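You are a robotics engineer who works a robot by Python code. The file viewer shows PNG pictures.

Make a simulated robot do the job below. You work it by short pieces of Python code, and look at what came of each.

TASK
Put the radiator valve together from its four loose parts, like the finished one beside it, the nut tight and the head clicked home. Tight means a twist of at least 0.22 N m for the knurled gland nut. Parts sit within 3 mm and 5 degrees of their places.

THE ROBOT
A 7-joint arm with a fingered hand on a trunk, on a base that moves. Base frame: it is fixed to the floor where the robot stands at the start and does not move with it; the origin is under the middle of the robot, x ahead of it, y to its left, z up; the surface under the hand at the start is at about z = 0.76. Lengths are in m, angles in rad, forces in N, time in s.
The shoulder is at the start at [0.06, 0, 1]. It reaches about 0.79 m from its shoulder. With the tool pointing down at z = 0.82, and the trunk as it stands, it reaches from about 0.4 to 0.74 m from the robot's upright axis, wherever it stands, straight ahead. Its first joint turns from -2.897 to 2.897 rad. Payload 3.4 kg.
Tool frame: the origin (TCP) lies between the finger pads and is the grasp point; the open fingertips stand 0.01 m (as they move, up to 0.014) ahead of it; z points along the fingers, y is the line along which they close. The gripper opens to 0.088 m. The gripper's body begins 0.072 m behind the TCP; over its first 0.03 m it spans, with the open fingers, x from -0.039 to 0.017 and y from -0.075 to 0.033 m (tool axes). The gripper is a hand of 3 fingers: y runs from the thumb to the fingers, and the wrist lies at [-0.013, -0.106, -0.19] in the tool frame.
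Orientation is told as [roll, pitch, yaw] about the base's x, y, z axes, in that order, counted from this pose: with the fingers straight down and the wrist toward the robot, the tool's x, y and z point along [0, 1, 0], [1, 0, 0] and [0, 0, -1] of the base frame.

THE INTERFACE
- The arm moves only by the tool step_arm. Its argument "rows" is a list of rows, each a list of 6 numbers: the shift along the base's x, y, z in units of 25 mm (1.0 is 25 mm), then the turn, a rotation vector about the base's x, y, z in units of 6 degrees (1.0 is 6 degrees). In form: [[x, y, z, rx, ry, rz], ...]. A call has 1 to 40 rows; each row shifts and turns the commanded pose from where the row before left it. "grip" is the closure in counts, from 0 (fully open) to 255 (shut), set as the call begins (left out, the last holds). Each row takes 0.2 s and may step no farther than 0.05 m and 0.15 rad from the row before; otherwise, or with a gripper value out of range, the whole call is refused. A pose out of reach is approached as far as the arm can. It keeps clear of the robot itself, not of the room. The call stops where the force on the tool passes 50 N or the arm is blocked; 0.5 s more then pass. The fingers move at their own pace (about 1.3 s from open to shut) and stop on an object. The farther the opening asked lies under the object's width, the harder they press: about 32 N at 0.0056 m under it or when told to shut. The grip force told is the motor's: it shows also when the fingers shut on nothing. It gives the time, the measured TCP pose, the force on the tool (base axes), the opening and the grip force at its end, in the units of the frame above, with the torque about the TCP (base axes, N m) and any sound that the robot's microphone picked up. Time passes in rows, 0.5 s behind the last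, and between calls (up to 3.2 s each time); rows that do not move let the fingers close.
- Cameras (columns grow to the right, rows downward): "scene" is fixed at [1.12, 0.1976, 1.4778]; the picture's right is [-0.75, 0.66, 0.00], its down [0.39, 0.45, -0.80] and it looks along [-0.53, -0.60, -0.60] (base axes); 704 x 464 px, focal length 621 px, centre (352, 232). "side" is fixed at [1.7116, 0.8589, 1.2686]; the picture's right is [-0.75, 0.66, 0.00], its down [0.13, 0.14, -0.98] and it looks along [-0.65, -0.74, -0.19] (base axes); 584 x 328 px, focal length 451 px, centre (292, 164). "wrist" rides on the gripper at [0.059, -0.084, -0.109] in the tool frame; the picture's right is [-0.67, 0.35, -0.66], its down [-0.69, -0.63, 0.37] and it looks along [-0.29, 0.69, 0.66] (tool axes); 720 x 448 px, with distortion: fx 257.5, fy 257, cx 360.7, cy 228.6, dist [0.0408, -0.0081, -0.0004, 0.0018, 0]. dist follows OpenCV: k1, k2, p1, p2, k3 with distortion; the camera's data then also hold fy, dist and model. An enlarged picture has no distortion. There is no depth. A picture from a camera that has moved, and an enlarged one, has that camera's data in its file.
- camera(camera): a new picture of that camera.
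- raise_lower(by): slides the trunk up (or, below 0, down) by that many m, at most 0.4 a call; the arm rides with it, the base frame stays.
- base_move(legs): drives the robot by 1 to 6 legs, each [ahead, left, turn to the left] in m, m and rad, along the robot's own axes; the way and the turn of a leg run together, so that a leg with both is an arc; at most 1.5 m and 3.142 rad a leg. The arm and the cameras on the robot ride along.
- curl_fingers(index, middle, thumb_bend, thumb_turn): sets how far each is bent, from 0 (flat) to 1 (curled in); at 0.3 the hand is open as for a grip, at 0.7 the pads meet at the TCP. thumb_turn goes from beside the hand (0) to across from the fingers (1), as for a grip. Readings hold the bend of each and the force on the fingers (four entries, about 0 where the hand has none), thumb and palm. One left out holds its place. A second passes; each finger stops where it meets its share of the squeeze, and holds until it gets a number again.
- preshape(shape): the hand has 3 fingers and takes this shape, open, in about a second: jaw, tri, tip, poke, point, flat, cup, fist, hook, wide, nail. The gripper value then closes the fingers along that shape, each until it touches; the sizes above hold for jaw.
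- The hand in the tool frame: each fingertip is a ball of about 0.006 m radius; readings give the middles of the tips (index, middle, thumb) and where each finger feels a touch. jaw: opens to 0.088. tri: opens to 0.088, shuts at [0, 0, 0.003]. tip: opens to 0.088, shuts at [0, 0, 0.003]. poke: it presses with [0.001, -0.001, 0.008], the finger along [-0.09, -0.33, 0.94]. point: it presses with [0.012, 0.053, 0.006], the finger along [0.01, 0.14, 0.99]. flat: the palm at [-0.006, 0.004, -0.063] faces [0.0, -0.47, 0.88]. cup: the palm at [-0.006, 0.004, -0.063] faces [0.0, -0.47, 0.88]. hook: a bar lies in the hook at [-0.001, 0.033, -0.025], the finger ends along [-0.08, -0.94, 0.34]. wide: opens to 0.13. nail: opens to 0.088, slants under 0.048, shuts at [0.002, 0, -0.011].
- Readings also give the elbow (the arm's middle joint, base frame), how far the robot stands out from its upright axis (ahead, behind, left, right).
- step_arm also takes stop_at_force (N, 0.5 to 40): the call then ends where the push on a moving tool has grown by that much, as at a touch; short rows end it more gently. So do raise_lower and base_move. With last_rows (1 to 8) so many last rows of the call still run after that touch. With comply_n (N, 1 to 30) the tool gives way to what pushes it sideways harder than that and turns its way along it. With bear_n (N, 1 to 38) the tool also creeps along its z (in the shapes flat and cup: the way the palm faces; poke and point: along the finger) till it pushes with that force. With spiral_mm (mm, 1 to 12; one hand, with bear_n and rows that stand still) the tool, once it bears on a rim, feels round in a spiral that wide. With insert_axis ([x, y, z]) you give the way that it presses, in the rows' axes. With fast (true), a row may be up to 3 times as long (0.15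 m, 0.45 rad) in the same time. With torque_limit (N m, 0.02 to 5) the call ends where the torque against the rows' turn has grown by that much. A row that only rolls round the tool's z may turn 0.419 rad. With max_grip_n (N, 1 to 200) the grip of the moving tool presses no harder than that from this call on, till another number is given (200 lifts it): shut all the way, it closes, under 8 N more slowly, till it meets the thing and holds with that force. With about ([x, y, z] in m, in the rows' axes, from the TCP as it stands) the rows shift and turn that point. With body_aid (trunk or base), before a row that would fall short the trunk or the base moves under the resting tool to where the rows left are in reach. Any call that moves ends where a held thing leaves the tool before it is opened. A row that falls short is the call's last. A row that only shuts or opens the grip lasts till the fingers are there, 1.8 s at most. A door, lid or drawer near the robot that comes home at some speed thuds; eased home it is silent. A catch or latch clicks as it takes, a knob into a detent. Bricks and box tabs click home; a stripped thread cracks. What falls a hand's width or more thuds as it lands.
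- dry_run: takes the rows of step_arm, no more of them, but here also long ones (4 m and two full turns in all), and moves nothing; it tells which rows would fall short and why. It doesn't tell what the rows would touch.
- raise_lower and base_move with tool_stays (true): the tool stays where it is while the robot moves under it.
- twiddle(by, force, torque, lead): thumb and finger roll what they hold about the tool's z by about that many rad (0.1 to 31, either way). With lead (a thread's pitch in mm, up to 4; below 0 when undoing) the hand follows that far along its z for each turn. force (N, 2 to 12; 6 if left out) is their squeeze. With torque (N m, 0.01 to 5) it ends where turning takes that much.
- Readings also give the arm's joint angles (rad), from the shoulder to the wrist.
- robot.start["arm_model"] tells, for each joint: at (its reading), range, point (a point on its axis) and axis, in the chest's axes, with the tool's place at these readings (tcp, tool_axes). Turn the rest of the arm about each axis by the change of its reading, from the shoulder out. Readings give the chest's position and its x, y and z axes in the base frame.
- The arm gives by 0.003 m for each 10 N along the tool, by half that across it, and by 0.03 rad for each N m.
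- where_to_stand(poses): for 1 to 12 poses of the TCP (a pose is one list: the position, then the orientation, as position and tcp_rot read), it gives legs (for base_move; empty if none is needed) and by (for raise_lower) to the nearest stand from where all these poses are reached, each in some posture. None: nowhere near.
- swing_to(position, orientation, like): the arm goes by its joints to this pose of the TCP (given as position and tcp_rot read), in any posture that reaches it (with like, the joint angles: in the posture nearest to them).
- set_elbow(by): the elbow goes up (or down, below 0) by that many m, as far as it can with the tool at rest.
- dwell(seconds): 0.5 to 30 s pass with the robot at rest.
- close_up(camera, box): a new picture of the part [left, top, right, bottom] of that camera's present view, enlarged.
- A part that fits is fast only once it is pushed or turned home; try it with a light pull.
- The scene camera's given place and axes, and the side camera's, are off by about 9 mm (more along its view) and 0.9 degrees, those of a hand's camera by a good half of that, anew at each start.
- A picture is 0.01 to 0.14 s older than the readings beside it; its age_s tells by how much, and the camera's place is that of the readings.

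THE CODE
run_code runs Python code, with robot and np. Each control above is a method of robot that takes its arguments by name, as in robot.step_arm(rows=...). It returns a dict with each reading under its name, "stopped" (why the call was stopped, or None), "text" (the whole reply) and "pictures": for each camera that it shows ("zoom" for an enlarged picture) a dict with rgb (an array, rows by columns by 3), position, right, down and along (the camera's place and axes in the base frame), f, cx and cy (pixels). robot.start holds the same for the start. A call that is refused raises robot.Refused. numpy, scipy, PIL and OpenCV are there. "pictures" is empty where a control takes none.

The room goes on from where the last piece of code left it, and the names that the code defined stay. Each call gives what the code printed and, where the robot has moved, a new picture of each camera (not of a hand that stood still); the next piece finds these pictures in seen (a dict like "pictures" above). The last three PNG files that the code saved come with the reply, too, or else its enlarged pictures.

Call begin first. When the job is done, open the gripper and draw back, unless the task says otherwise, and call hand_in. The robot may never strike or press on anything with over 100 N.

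Request:
begin()

```text
The code runs in /workdir/runs/start0.
t: 0.0
position: [0.1795, -0.3274, 1.0472]
tcp_rot: [-0.001, -0.002, -0.001]
ft_force: [0.3, -0.8, 0.2]
wrist_torque: [0.01, 0.01, -0.01]
gripper_width: 0.0876
gripper_force: 0.1
shape: jaw
bend: [0.3, 0.3, 0.3, 0.97]
finger forces: [0.0, 0.0, 0.1, 0.0, 0.0, 0.0]
fingertips: [[0.0055, 0.0496, 0.0024], [-0.0084, 0.0495, 0.0026], [-0.0003, -0.0499, 0.0015]]
joint angles: [-0.188, -0.517, -1.351, 1.777, 0.098, 1.229, -1.22]
elbow: [-0.0522, -0.0538, 1.2285]
trunk travel left (down, up): [-0.473, 0.117]
robot x, y, heading: [0.0017, 0.0015, 0.004]
stands out: [0.245, 0.245, 0.238, 0.385]
chest position: [-0.0007, 0.0011, 1.0006]
chest axes: [[1.0, 0.0, 0.0011], [0.0, 1.0, 0.0], [-0.0011, 0.0, 1.0]]
at 0 s; pictures: scene, wrist, side
```

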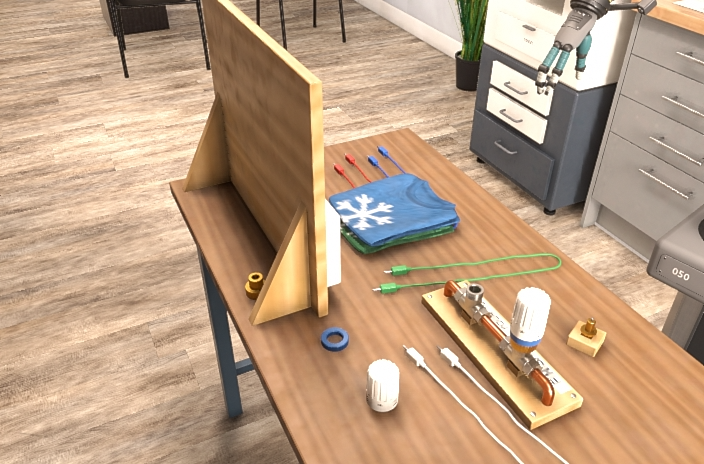

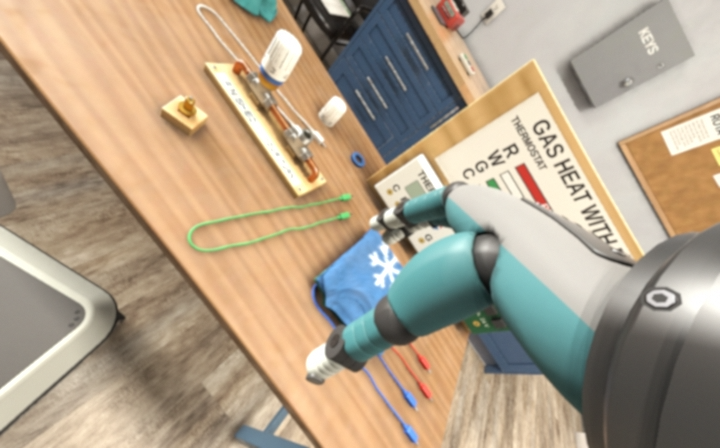

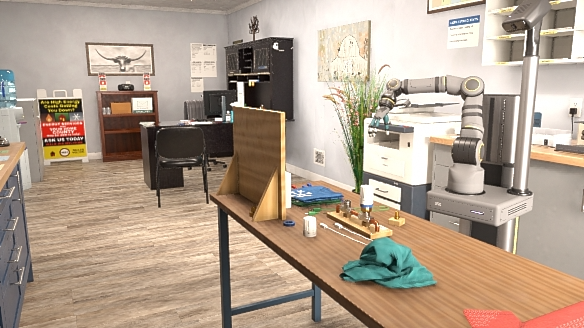

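```python
import numpy as np
from PIL import Image
print(robot.start.keys())
print(robot.start['arm_model'])
for k,v in robot.start['pictures'].items():
    print(k,{a:(b if a!='rgb' else b.shape) for a,b in v.items()})
def cu(cam,box,name):
    r=robot.close_up(camera=cam,box=box)
    p=r['pictures']['zoom']
    Image.fromarray(p['rgb']).save(name)
    return p
p1=cu('scene',[410,260,620,440],'a.png')
p2=cu('scene',[220,250,410,420],'b.png')
p3=cu('side',[260,160,420,260],'c.png')
print({a:(b if a!='rgb' else b.shape) for a,b in p1.items()})
```

```text
dict_keys(['stopped', 'text', 't', 'position', 'tcp_rot', 'ft_force', 'wrist_torque', 'gripper_width', 'gripper_force', 'shape', 'bend', 'finger forces', 'fingertips', 'joint angles', 'elbow', 'trunk travel left (down, up)', 'robot x, y, heading', 'stands out', 'chest position', 'chest axes', 'pictures', 'arm_model'])
{'at': [-0.18797, -0.51714, -1.35071, 1.77692, 0.09739, 1.22941, -1.21964], 'range': [[-2.86234, 2.86234], [-1.46608, 2.05949], [-2.56563, 2.56563], [0.03491, 2.56563], [-2.86234, 2.86234], [-2.00713, 2.00713], [-3.00197, 3.00197]], 'point': [[0.0609, 0.0, -0.1532], [0.0611, 0.0, 0.0003], [0.0232, -0.0072, 0.0682], [-0.0525, -0.0557, 0.2304], [-0.0204, -0.1532, 0.2531], [0.0768, -0.3401, 0.2378], [0.1188, -0.3401, 0.1818]], 'axis': [[-0.0011, 0.0, -1.0], [-0.1869, 0.9824, 0.0002], [-0.4848, -0.0924, 0.8697], [0.7931, 0.3729, 0.4817], [0.4602, -0.8848, -0.0727], [0.7505, 0.344, 0.5643], [0.601, 0.0, -0.7993]], 'slides': [False, False, False, False, False, False, False], 'tcp': [0.1825, -0.3274, 0.0478], 'tool_axes': [[0.0, 1.0, 0.0], [1.0, 0.0, -0.0011], [-0.0011, 0.0, -1.0]]}
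scene {'position': array([1.12  , 0.1976, 1.4778]), 'right': array([-0.7531,  0.6579,  0.    ]), 'down': array([ 0.3918,  0.4484, -0.8034]), 'along': array([-0.5286, -0.605 , -0.5955]), 'f': 620.6, 'cx': 352.0, 'cy': 232.0, 'age_s': 0.054, 'rgb': (464, 704, 3)}
wrist {'position': array([ 0.0955, -0.2682,  1.1571]), 'right': array([ 0.347 , -0.6703,  0.656 ]), 'down': array([-0.6291, -0.685 , -0.3673]), 'along': array([ 0.6955, -0.2853, -0.6594]), 'f': 257.5, 'cx': 360.7, 'cy': 228.6, 'fy': 257.0, 'dist': array([ 0.0408, -0.0081, -0.0004,  0.0018,  0.    ]), 'model': 'radial', 'age_s': 0.047, 'rgb': (448, 720, 3)}
side {'position': array([1.7116, 0.8589, 1.2686]), 'right': array([-0.7509,  0.6604,  0.    ]), 'down': array([ 0.126 ,  0.1433, -0.9816]), 'along': array([-0.6482, -0.7372, -0.1908]), 'f': 450.6, 'cx': 292.0, 'cy': 164.0, 'age_s': 0.024, 'rgb': (328, 584, 3)}
{'position': array([1.12  , 0.1976, 1.4778]), 'right': array([-0.7531,  0.6579,  0.    ]), 'down': array([ 0.3918,  0.4484, -0.8034]), 'along': array([-0.5286, -0.605 , -0.5955]), 'f': 1599.6, 'cx': -68.2, 'cy': -72.2, 'age_s': 0.054, 'rgb': (464, 704, 3)}
at 0 s; pictures: a.png, b.png, c.png
```

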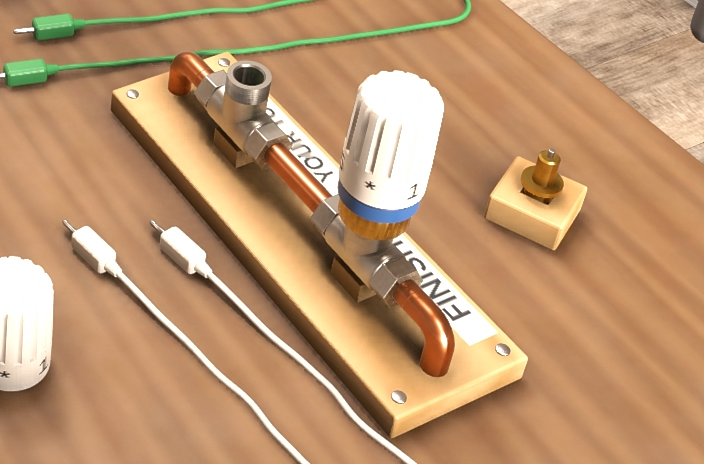

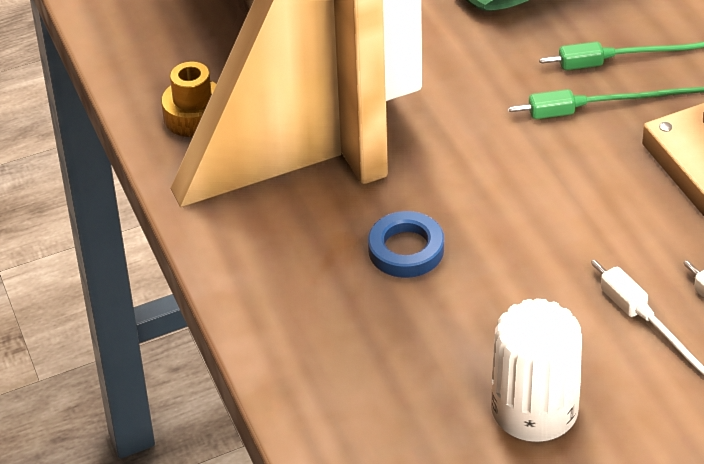

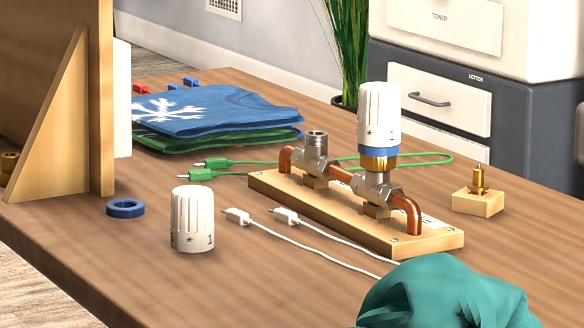

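```python
def mont(ps,name,cols=2):
    ims=[p['rgb'] if isinstance(p,dict) else p for p in ps]
    h=max(i.shape[0] for i in ims); w=max(i.shape[1] for i in ims)
    rows=(len(ims)+cols-1)//cols
    M=np.zeros((h*rows,w*cols,3),np.uint8)
    for k,i in enumerate(ims):
        M[(k//cols)*h:(k//cols)*h+i.shape[0],(k%cols)*w:(k%cols)*w+i.shape[1]]=i
    Image.fromarray(M).save(name)
def Z(cam,box):
    return robot.close_up(camera=cam,box=box)['pictures']['zoom']
def ZC(cam,c,w):
    W,H={'scene':(704,464),'side':(584,328),'wrist':(720,448)}[cam]
    h=w*H/W
    l=min(max(c[0]-w/2,0),W-w); t=min(max(c[1]-h/2,0),H-h)
    return Z(cam,[float(l),float(t),float(l+w),float(t+h)])
zs=[ZC('scene',(475,298),90),ZC('scene',(530,335),150),ZC('scene',(587,335),90),ZC('scene',(255,286),90)]
mont(zs,'a.png')
zs2=[ZC('side',(346,208),60),ZC('side',(367,205),90),ZC('side',(397,216),60),ZC('side',(260,210),60),ZC('side',(290,222),60),ZC('side',(310,226),60)]
mont(zs2,'b.png')
zs3=[ZC('scene',(335,338),90),ZC('scene',(383,385),110)]
mont(zs3,'c.png')
```

```text
at 0 s; pictures: a.png, b.png, c.png
```

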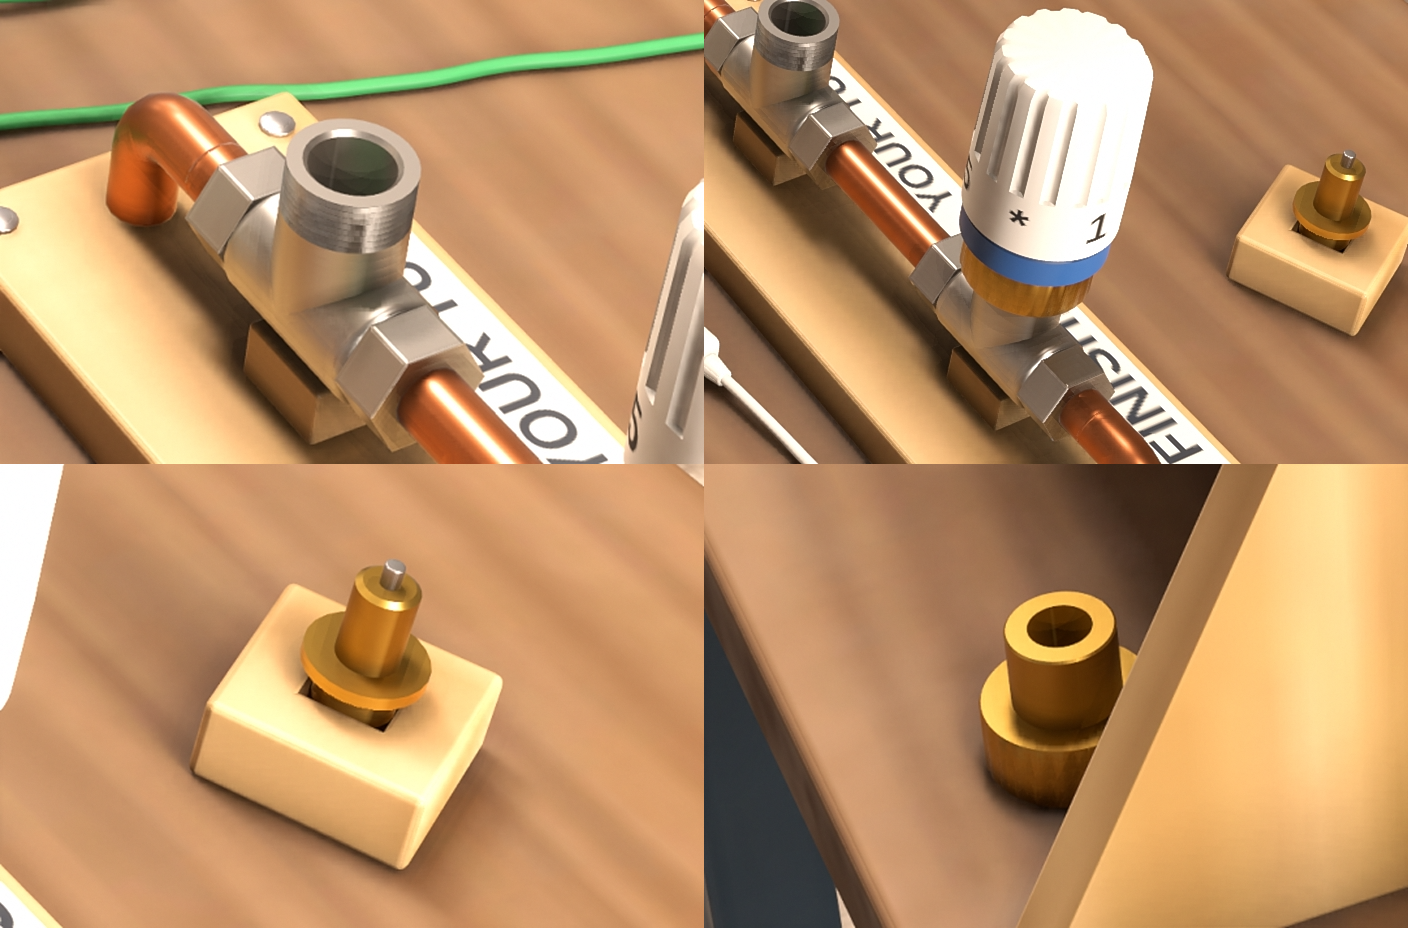

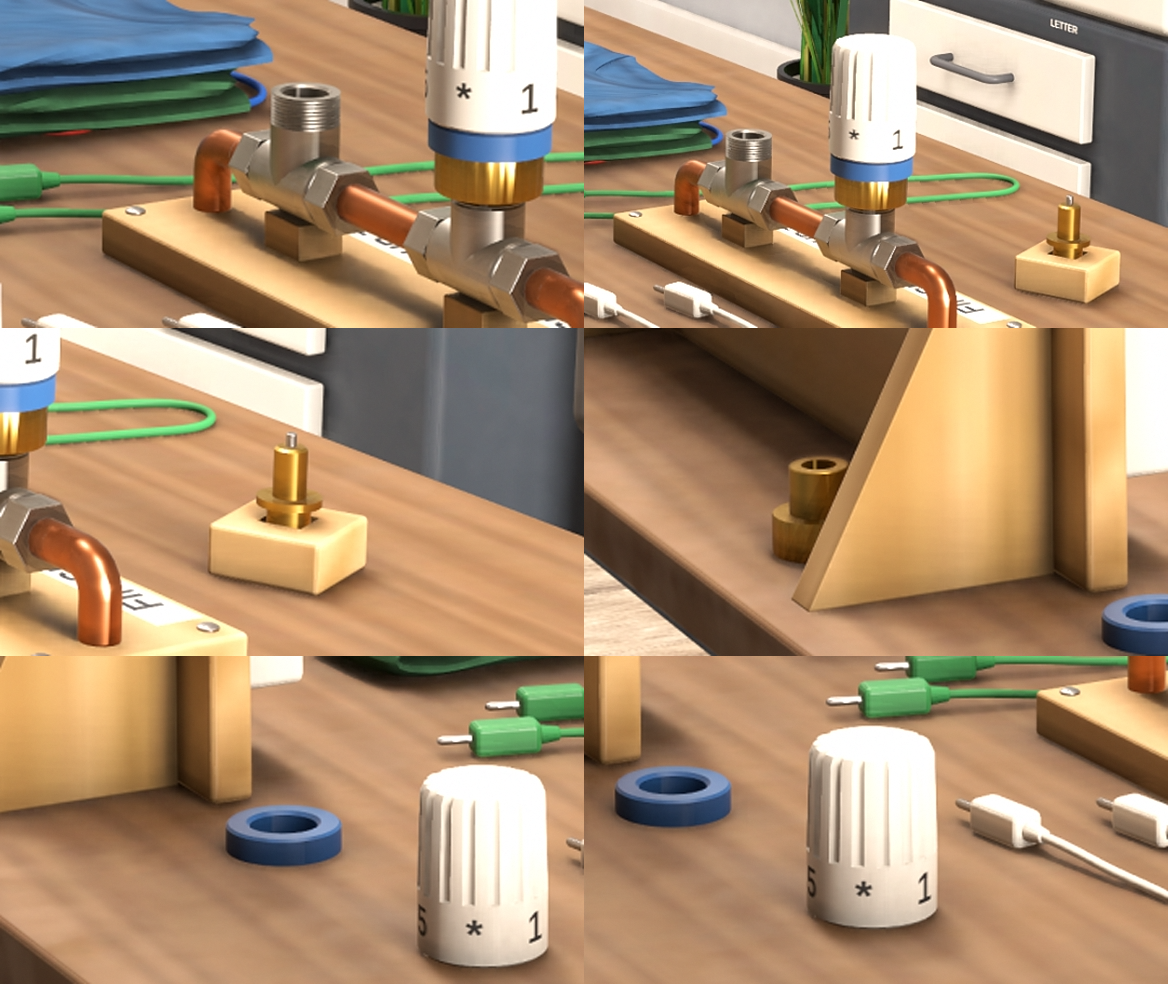

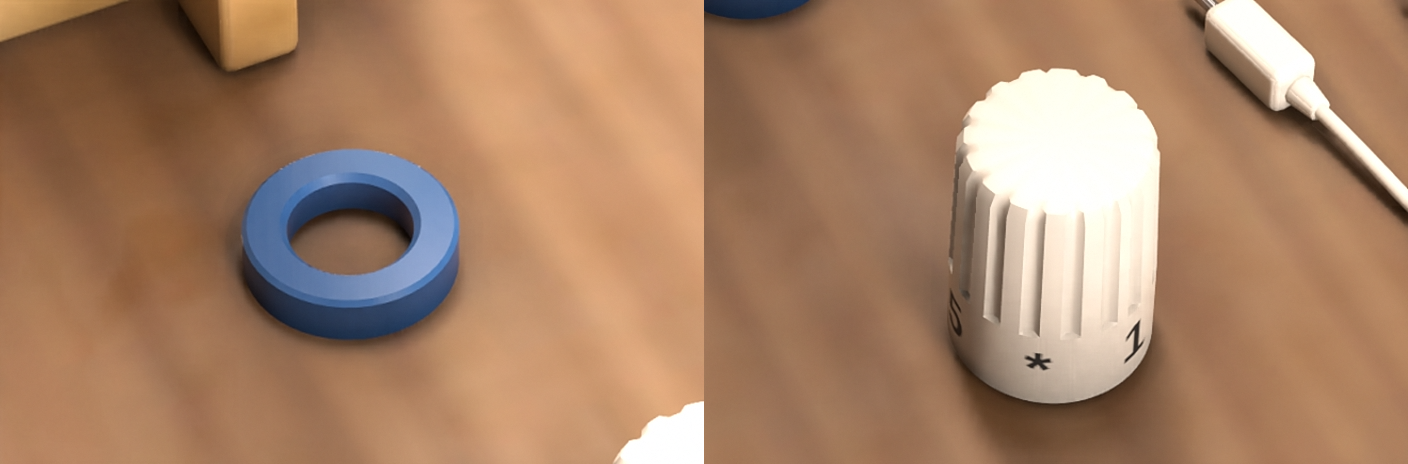

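```python
import cv2
def ray(p,uv):
    u,v=uv
    fy=p.get('fy',p['f'])
    if 'dist' in p and p['dist'] is not None and np.any(np.array(p['dist'])!=0):
        K=np.array([[p['f'],0,p['cx']],[0,fy,p['cy']],[0,0,1]])
        x,y=cv2.undistortPoints(np.array([[[u,v]]],float),K,np.array(p['dist']))[0,0]
    else:
        x=(u-p['cx'])/p['f']; y=(v-p['cy'])/fy
    d=p['right']*x+p['down']*y+p['along']
    return np.array(p['position']),d/np.linalg.norm(d)
def onz(p,uv,z):
    o,d=ray(p,uv); return o+d*(z-o[2])/d[2]
def tri(*obs):
    A=np.zeros((3,3));b=np.zeros(3);R=[]
    for p,uv in obs:
        o,d=ray(p,uv);M=np.eye(3)-np.outer(d,d);A+=M;b+=M@o;R.append((o,M))
    X=np.linalg.solve(A,b)
    return X,[round(float(np.linalg.norm(M@(X-o))),4) for o,M in R]
def proj(p,X):
    X=np.array(X)-p['position']
    x,y,z=X@p['right'],X@p['down'],X@p['along']
    x/=z;y/=z
    if 'dist' in p and p['dist'] is not None:
        k1,k2,p1,p2,k3=p['dist'];r2=x*x+y*y;c=1+k1*r2+k2*r2**2+k3*r2**3
        x,y=x*c+2*p1*x*y+p2*(r2+2*x*x),y*c+p1*(r2+2*y*y)+2*p2*x*y
    return np.array([p['cx']+p['f']*x,p['cy']+p.get('fy',p['f'])*y])
np.set_printoptions(precision=4,suppress=True)
print('body top',tri((zs[0],(353,162)),(zs2[0],(306,92))))
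print('pin top',tri((zs[2],(394,566-464)),(zs2[2],(292,435-328))))
print('nut top',tri((zs[3],(1060-704,625-464)),(zs2[3],(818-584,464-328))))
print('ring top',tri((zs3[0],(351,222)),(zs2[4],(284,822-656))))
print('head top',tri((zs3[1],(1057-704,138)),(zs2[5],(873-584,742-656))))
print('fin head top',tri((zs[1],(1073-704,55)),(zs2[1],(874-584,40))))
S=robot.start['pictures']['scene'];D=robot.start['pictures']['side'];W=robot.start['pictures']['wrist']
print('stand gusset tip',tri((S,(252,324)),(D,(253,221))))
print('stand top near',tri((S,(318,84)),(D,(283,112))))
for n,uv in dict(gus=(252,324),front=(328,314),back=(318,317),far=(186,191),tcorner=(170,182),tcorner2=(408,128),e1=(300,462),e2=(702,362),nutbase=(256,292),ring=(335,342),head=(383,400)).items():
    print(n,onz(S,uv,0.76))
print('wrist: body',proj(W,tri((zs[0],(353,162)),(zs2[0],(306,92)))[0]))
```

```text
body top (array([ 0.4775, -0.2331,  0.8103]), [0.0025, 0.0025])
pin top (array([ 0.3699, -0.0835,  0.7857]), [0.0008, 0.0008])
nut top (array([ 0.6961, -0.5345,  0.7626]), [0.0075, 0.0075])
ring top (array([ 0.6692, -0.3516,  0.7388]), [0.006, 0.006])
head top (array([ 0.6919, -0.2169,  0.792 ]), [0.0052, 0.0052])
fin head top (array([ 0.5113, -0.115 ,  0.8944]), [0.0015, 0.0015])
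stand gusset tip (array([ 0.7516, -0.4672,  0.734 ]), [0.0075, 0.0075])
stand top near (array([ 0.6313, -0.4259,  1.1394]), [0.0037, 0.0037])
gus [ 0.7693 -0.4498  0.76  ]
front [ 0.662  -0.3867  0.76  ]
back [ 0.6788 -0.3921  0.76  ]
far [ 0.6528 -0.8751  0.76  ]
tcorner [ 0.6611 -0.9304  0.76  ]
tcorner2 [ 0.0886 -0.7693  0.76  ]
e1 [ 0.8626 -0.1993  0.76  ]
e2 [0.3012 0.066  0.76  ]
nutbase [ 0.721  -0.5098  0.76  ]
ring [ 0.6934 -0.3311  0.76  ]
head [ 0.7137 -0.2004  0.76  ]
wrist: body [297.4499 155.547 ]
at 0 s; pictures: none, as the robot has not moved
```

```python
a=Z('side',[340,40,584,300]);b=Z('side',[0,120,360,328]);c=Z('scene',[500,0,704,130]);d=Z('scene',[150,0,450,340])
mont([a,b,c,d],'a.png')
Image.fromarray(W['rgb']).resize((1440,896),Image.LANCZOS).save('b.png')
Image.fromarray(D['rgb']).resize((1460,820),Image.LANCZOS).save('c.png')
```

```text
at 0 s; pictures: a.png, b.png, c.png
```

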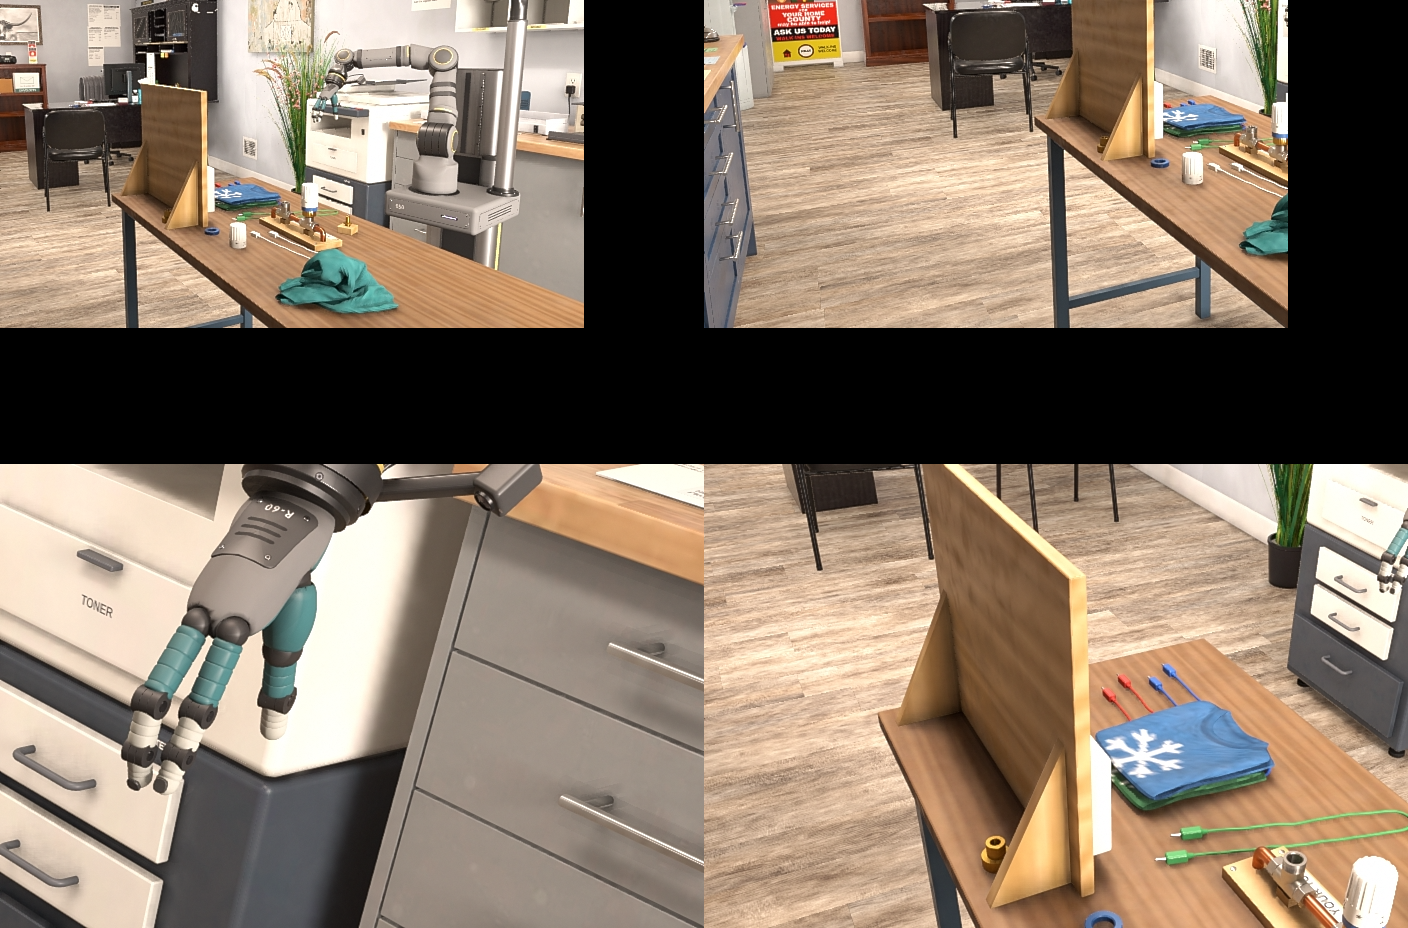

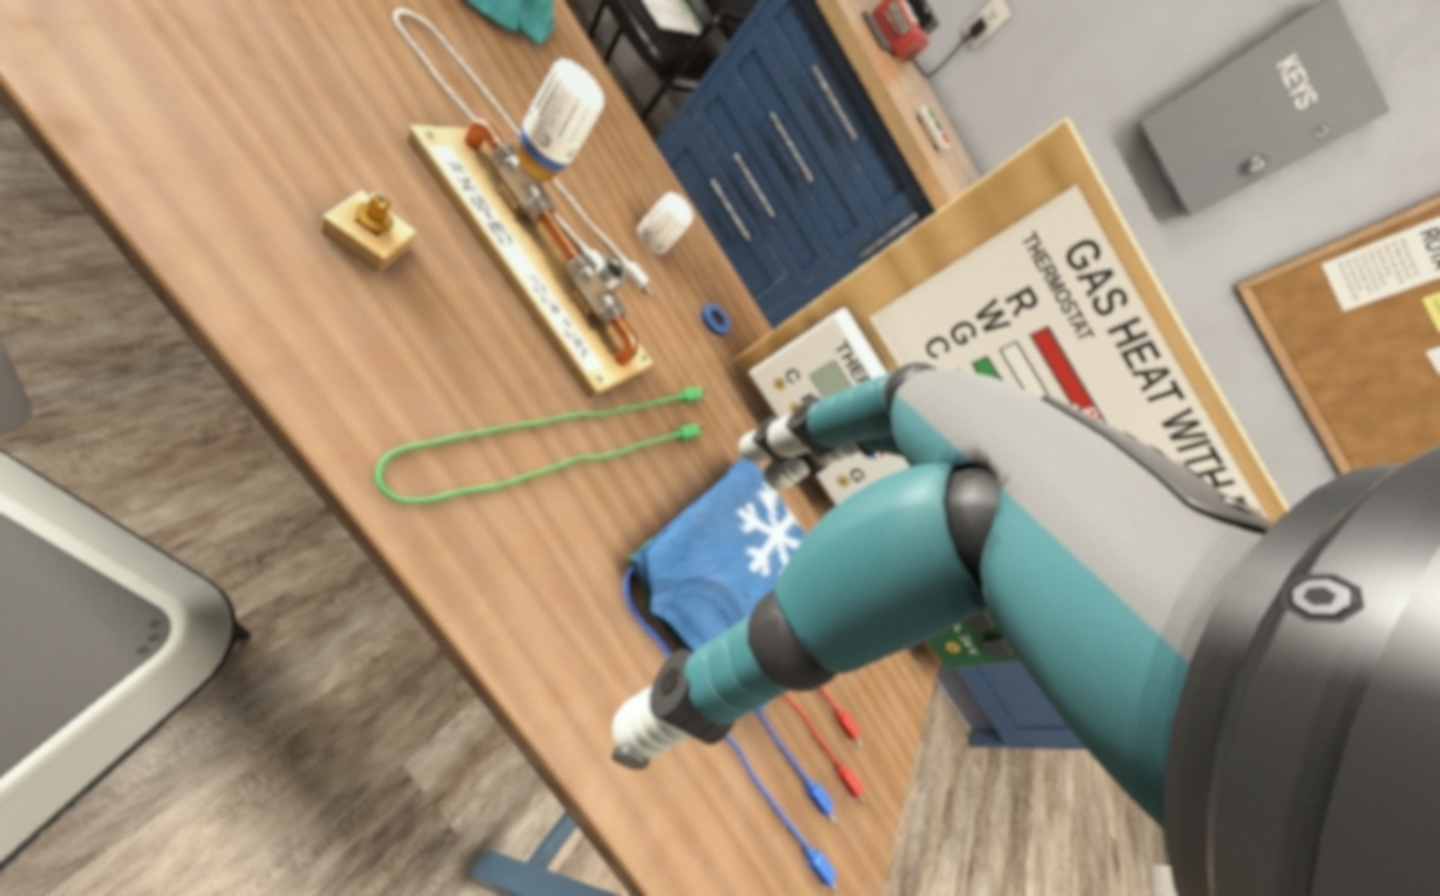

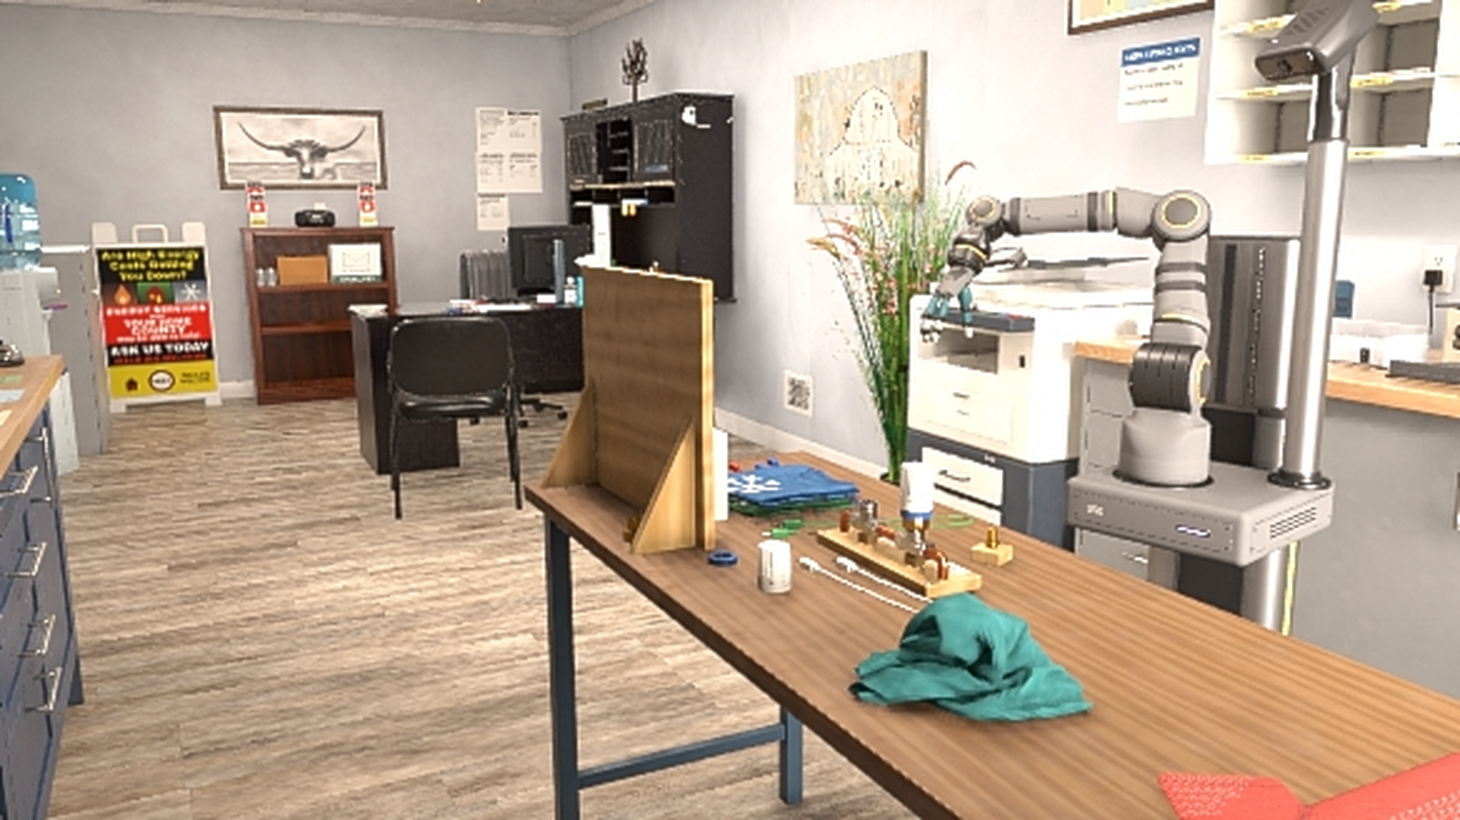

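```python
from scipy.spatial.transform import Rotation as Rot
R0=np.array([[0,1,0],[1,0,0],[0,0,-1]],float).T
def Rof(rpy): return Rot.from_euler('xyz',rpy).as_matrix()@R0
def rpyof(R): return Rot.from_matrix(R@R0.T).as_euler('xyz')
last=dict(robot.start)
def upd(r):
    global last
    if 'position' in r: last=r
    return r
def brief(r=None):
    r=r or last
    print('t',r['t'],'pos',r['position'],'rot',r['tcp_rot'],'F',r['ft_force'],'T',r['wrist_torque'],'w',r['gripper_width'],'gf',r['gripper_force'],'stop:',r['stopped'])
def rows_to(pos,rpy=None,step=0.03,astep=0.12,frm=None):
    p0,r0=(np.array(last['position']),last['tcp_rot']) if frm is None else (np.array(frm[0]),frm[1])
    d=np.array(pos)-p0
    rv=np.zeros(3) if rpy is None else Rot.from_matrix(Rof(rpy)@Rof(r0).T).as_rotvec()
    n=int(max(1,np.ceil(np.linalg.norm(d)/step),np.ceil(np.linalg.norm(rv)/astep)))
    return [list(map(float,np.r_[d/n/0.025,rv/n/np.radians(6)]))]*n
def go(pos,rpy=None,step=0.03,astep=0.12,hold=0,show=True,**kw):
    rows=rows_to(pos,rpy,step,astep)+[[0]*6]*hold
    while rows:
        r=upd(robot.step_arm(rows=rows[:40],**kw)); rows=rows[40:]
        if r['stopped']: break
    if show: brief(r)
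    return r
def dry(pos,rpy=None,**kw):
    r=robot.dry_run(rows=rows_to(pos,rpy,step=0.05,astep=0.15,**kw)); print(r['text']); return r
dry([0.36,-0.2,1.02],[0,0,0])
r=go([0.36,-0.2,1.02],[0,0,0])
print(r['text'])
V={}
V['a']=(r['pictures']['wrist'],r)
```

```text
every row is in reach
fingertips at the last pose, as now bent (base frame): [[0.411, -0.195, 1.019], [0.412, -0.209, 1.018], [0.312, -0.2, 1.02]]
t 2.3 pos [0.3622, -0.2007, 1.0214] rot [-0.001, -0.002, -0.001] F [0.3, -0.3, 0.3] T [0.04, 0.0, 0.0] w 0.0877 gf 0.2 stop: None
t: 2.3
position: [0.3622, -0.2007, 1.0214]
tcp_rot: [-0.001, -0.002, -0.001]
ft_force: [0.3, -0.3, 0.3]
wrist_torque: [0.04, 0.0, 0.0]
gripper_width: 0.0877
gripper_force: 0.2
shape: jaw
bend: [0.3, 0.3, 0.3, 0.97]
finger forces: [0.0, 0.0, 0.0, 0.1, 0.0, 0.1]
fingertips: [[0.0055, 0.0496, 0.0024], [-0.0084, 0.0495, 0.0026], [-0.0003, -0.0499, 0.0015]]
joint angles: [-0.169, -0.323, -0.845, 2.047, 0.225, 0.819, -0.826]
elbow: [0.0048, -0.0392, 1.2548]
joints allow a turn about the tool's z of: [3.142, -0.524]
trunk travel left (down, up): [-0.473, 0.117]
robot x, y, heading: [0.0017, 0.0015, 0.004]
stands out: [0.426, 0.245, 0.239, 0.267]
chest position: [-0.0004, 0.0013, 1.0006]
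chest axes: [[1.0, 0.0, 0.0008], [0.0, 1.0, -0.0002], [-0.0008, 0.0002, 1.0]]
Traceback (most recent call last):
  File "code5", line 32, in <module>
    V['a']=(r['pictures']['wrist'],r)
            ~~~~~~~~~~~~~^^^^^^^^^
KeyError: 'wrist'
at 2 s; pictures: scene, wrist, side
```

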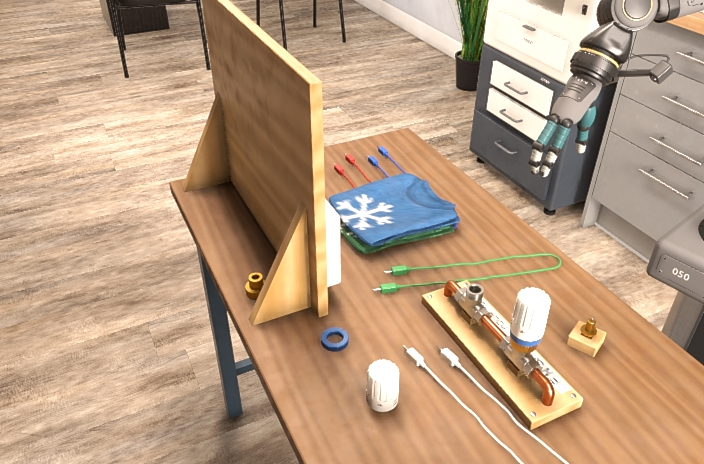

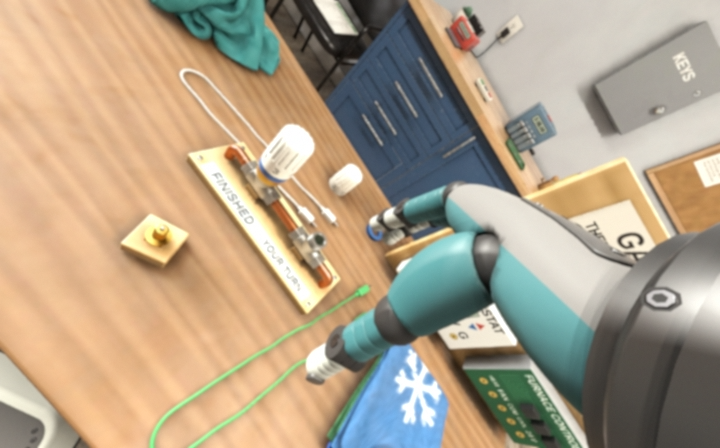

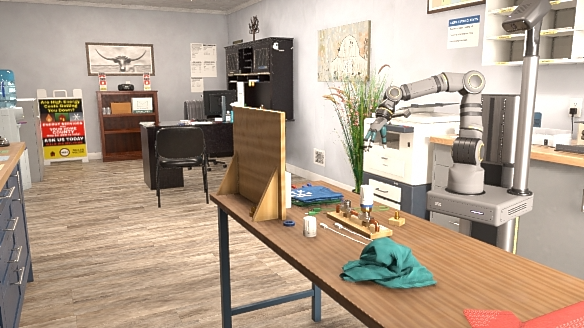

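```python
def cam(c): return robot.camera(camera=c)['pictures'][c]
def look(c,X,w,p=None):
    p=p or cam(c)
    return ZC(c,proj(p,X),w)
views=[]
def grab(targets):
    p=cam('wrist')
    d=dict(pos=np.array(last['position']),rpy=np.array(last['tcp_rot']),full=p,z=[look('wrist',X,w,p) for X,w in targets])
    views.append(d);return d
TG=[([0.49,-0.24,0.79],170),([0.52,-0.09,0.79],170)]
grab(TG)
for pos,rpy in [([0.42,-0.25,0.97],[0,0,0]),([0.45,-0.17,1.0],[0,0,-0.5]),([0.42,-0.10,1.0],[0,0,-0.9]),([0.42,-0.2,1.0],[0,0.3,0.4])]:
    r=go(pos,rpy)
    grab(TG)
mont([z for v in views[:3] for z in v['z']],'a.png')
mont([z for v in views[3:] for z in v['z']],'b.png')
print(r['text'])
```

```text
t 3.7 pos [0.4191, -0.2495, 0.9689] rot [0.006, 0.003, 0.002] F [-0.2, -0.2, 0.4] T [0.01, 0.0, -0.01] w 0.0877 gf 0.0 stop: None
t 5.4 pos [0.4518, -0.171, 1.0001] rot [-0.003, -0.001, -0.5] F [-0.6, 0.8, -1.1] T [-0.03, -0.02, 0.01] w 0.0877 gf 0.1 stop: None
t 7.0 pos [0.4208, -0.1, 0.9989] rot [-0.001, -0.001, -0.9] F [-0.1, 0.0, 0.0] T [-0.03, -0.01, 0.0] w 0.0877 gf 0.1 stop: None
t 10.5 pos [0.4187, -0.1983, 1.0007] rot [-0.001, 0.298, 0.397] F [-0.4, 0.1, 0.1] T [-0.01, -0.01, 0.02] w 0.0877 gf 0.0 stop: None
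t: 10.5
position: [0.4187, -0.1983, 1.0007]
tcp_rot: [-0.001, 0.298, 0.397]
ft_force: [-0.4, 0.1, 0.1]
wrist_torque: [-0.01, -0.01, 0.02]
gripper_width: 0.0877
gripper_force: 0.0
shape: jaw
bend: [0.3, 0.3, 0.3, 0.97]
finger forces: [0.0, 0.0, 0.0, 0.1, 0.0, 0.0]
fingertips: [[0.0055, 0.0496, 0.0024], [-0.0084, 0.0495, 0.0026], [-0.0003, -0.0499, 0.0015]]
joint angles: [-0.29, 0.365, -1.119, 1.592, 0.675, 1.3, -1.339]
elbow: [0.1678, 0.0003, 1.2373]
joints allow a turn about the tool's z of: [2.967, -1.047]
trunk travel left (down, up): [-0.473, 0.117]
robot x, y, heading: [0.0017, 0.0015, 0.004]
stands out: [0.491, 0.245, 0.239, 0.281]
chest position: [-0.0004, 0.0008, 0.9982]
chest axes: [[1.0, 0.0, 0.0003], [0.0, 1.0, -0.0003], [-0.0003, 0.0003, 1.0]]
at 11 s; pictures: scene, wrist, side, a.png, b.png
```

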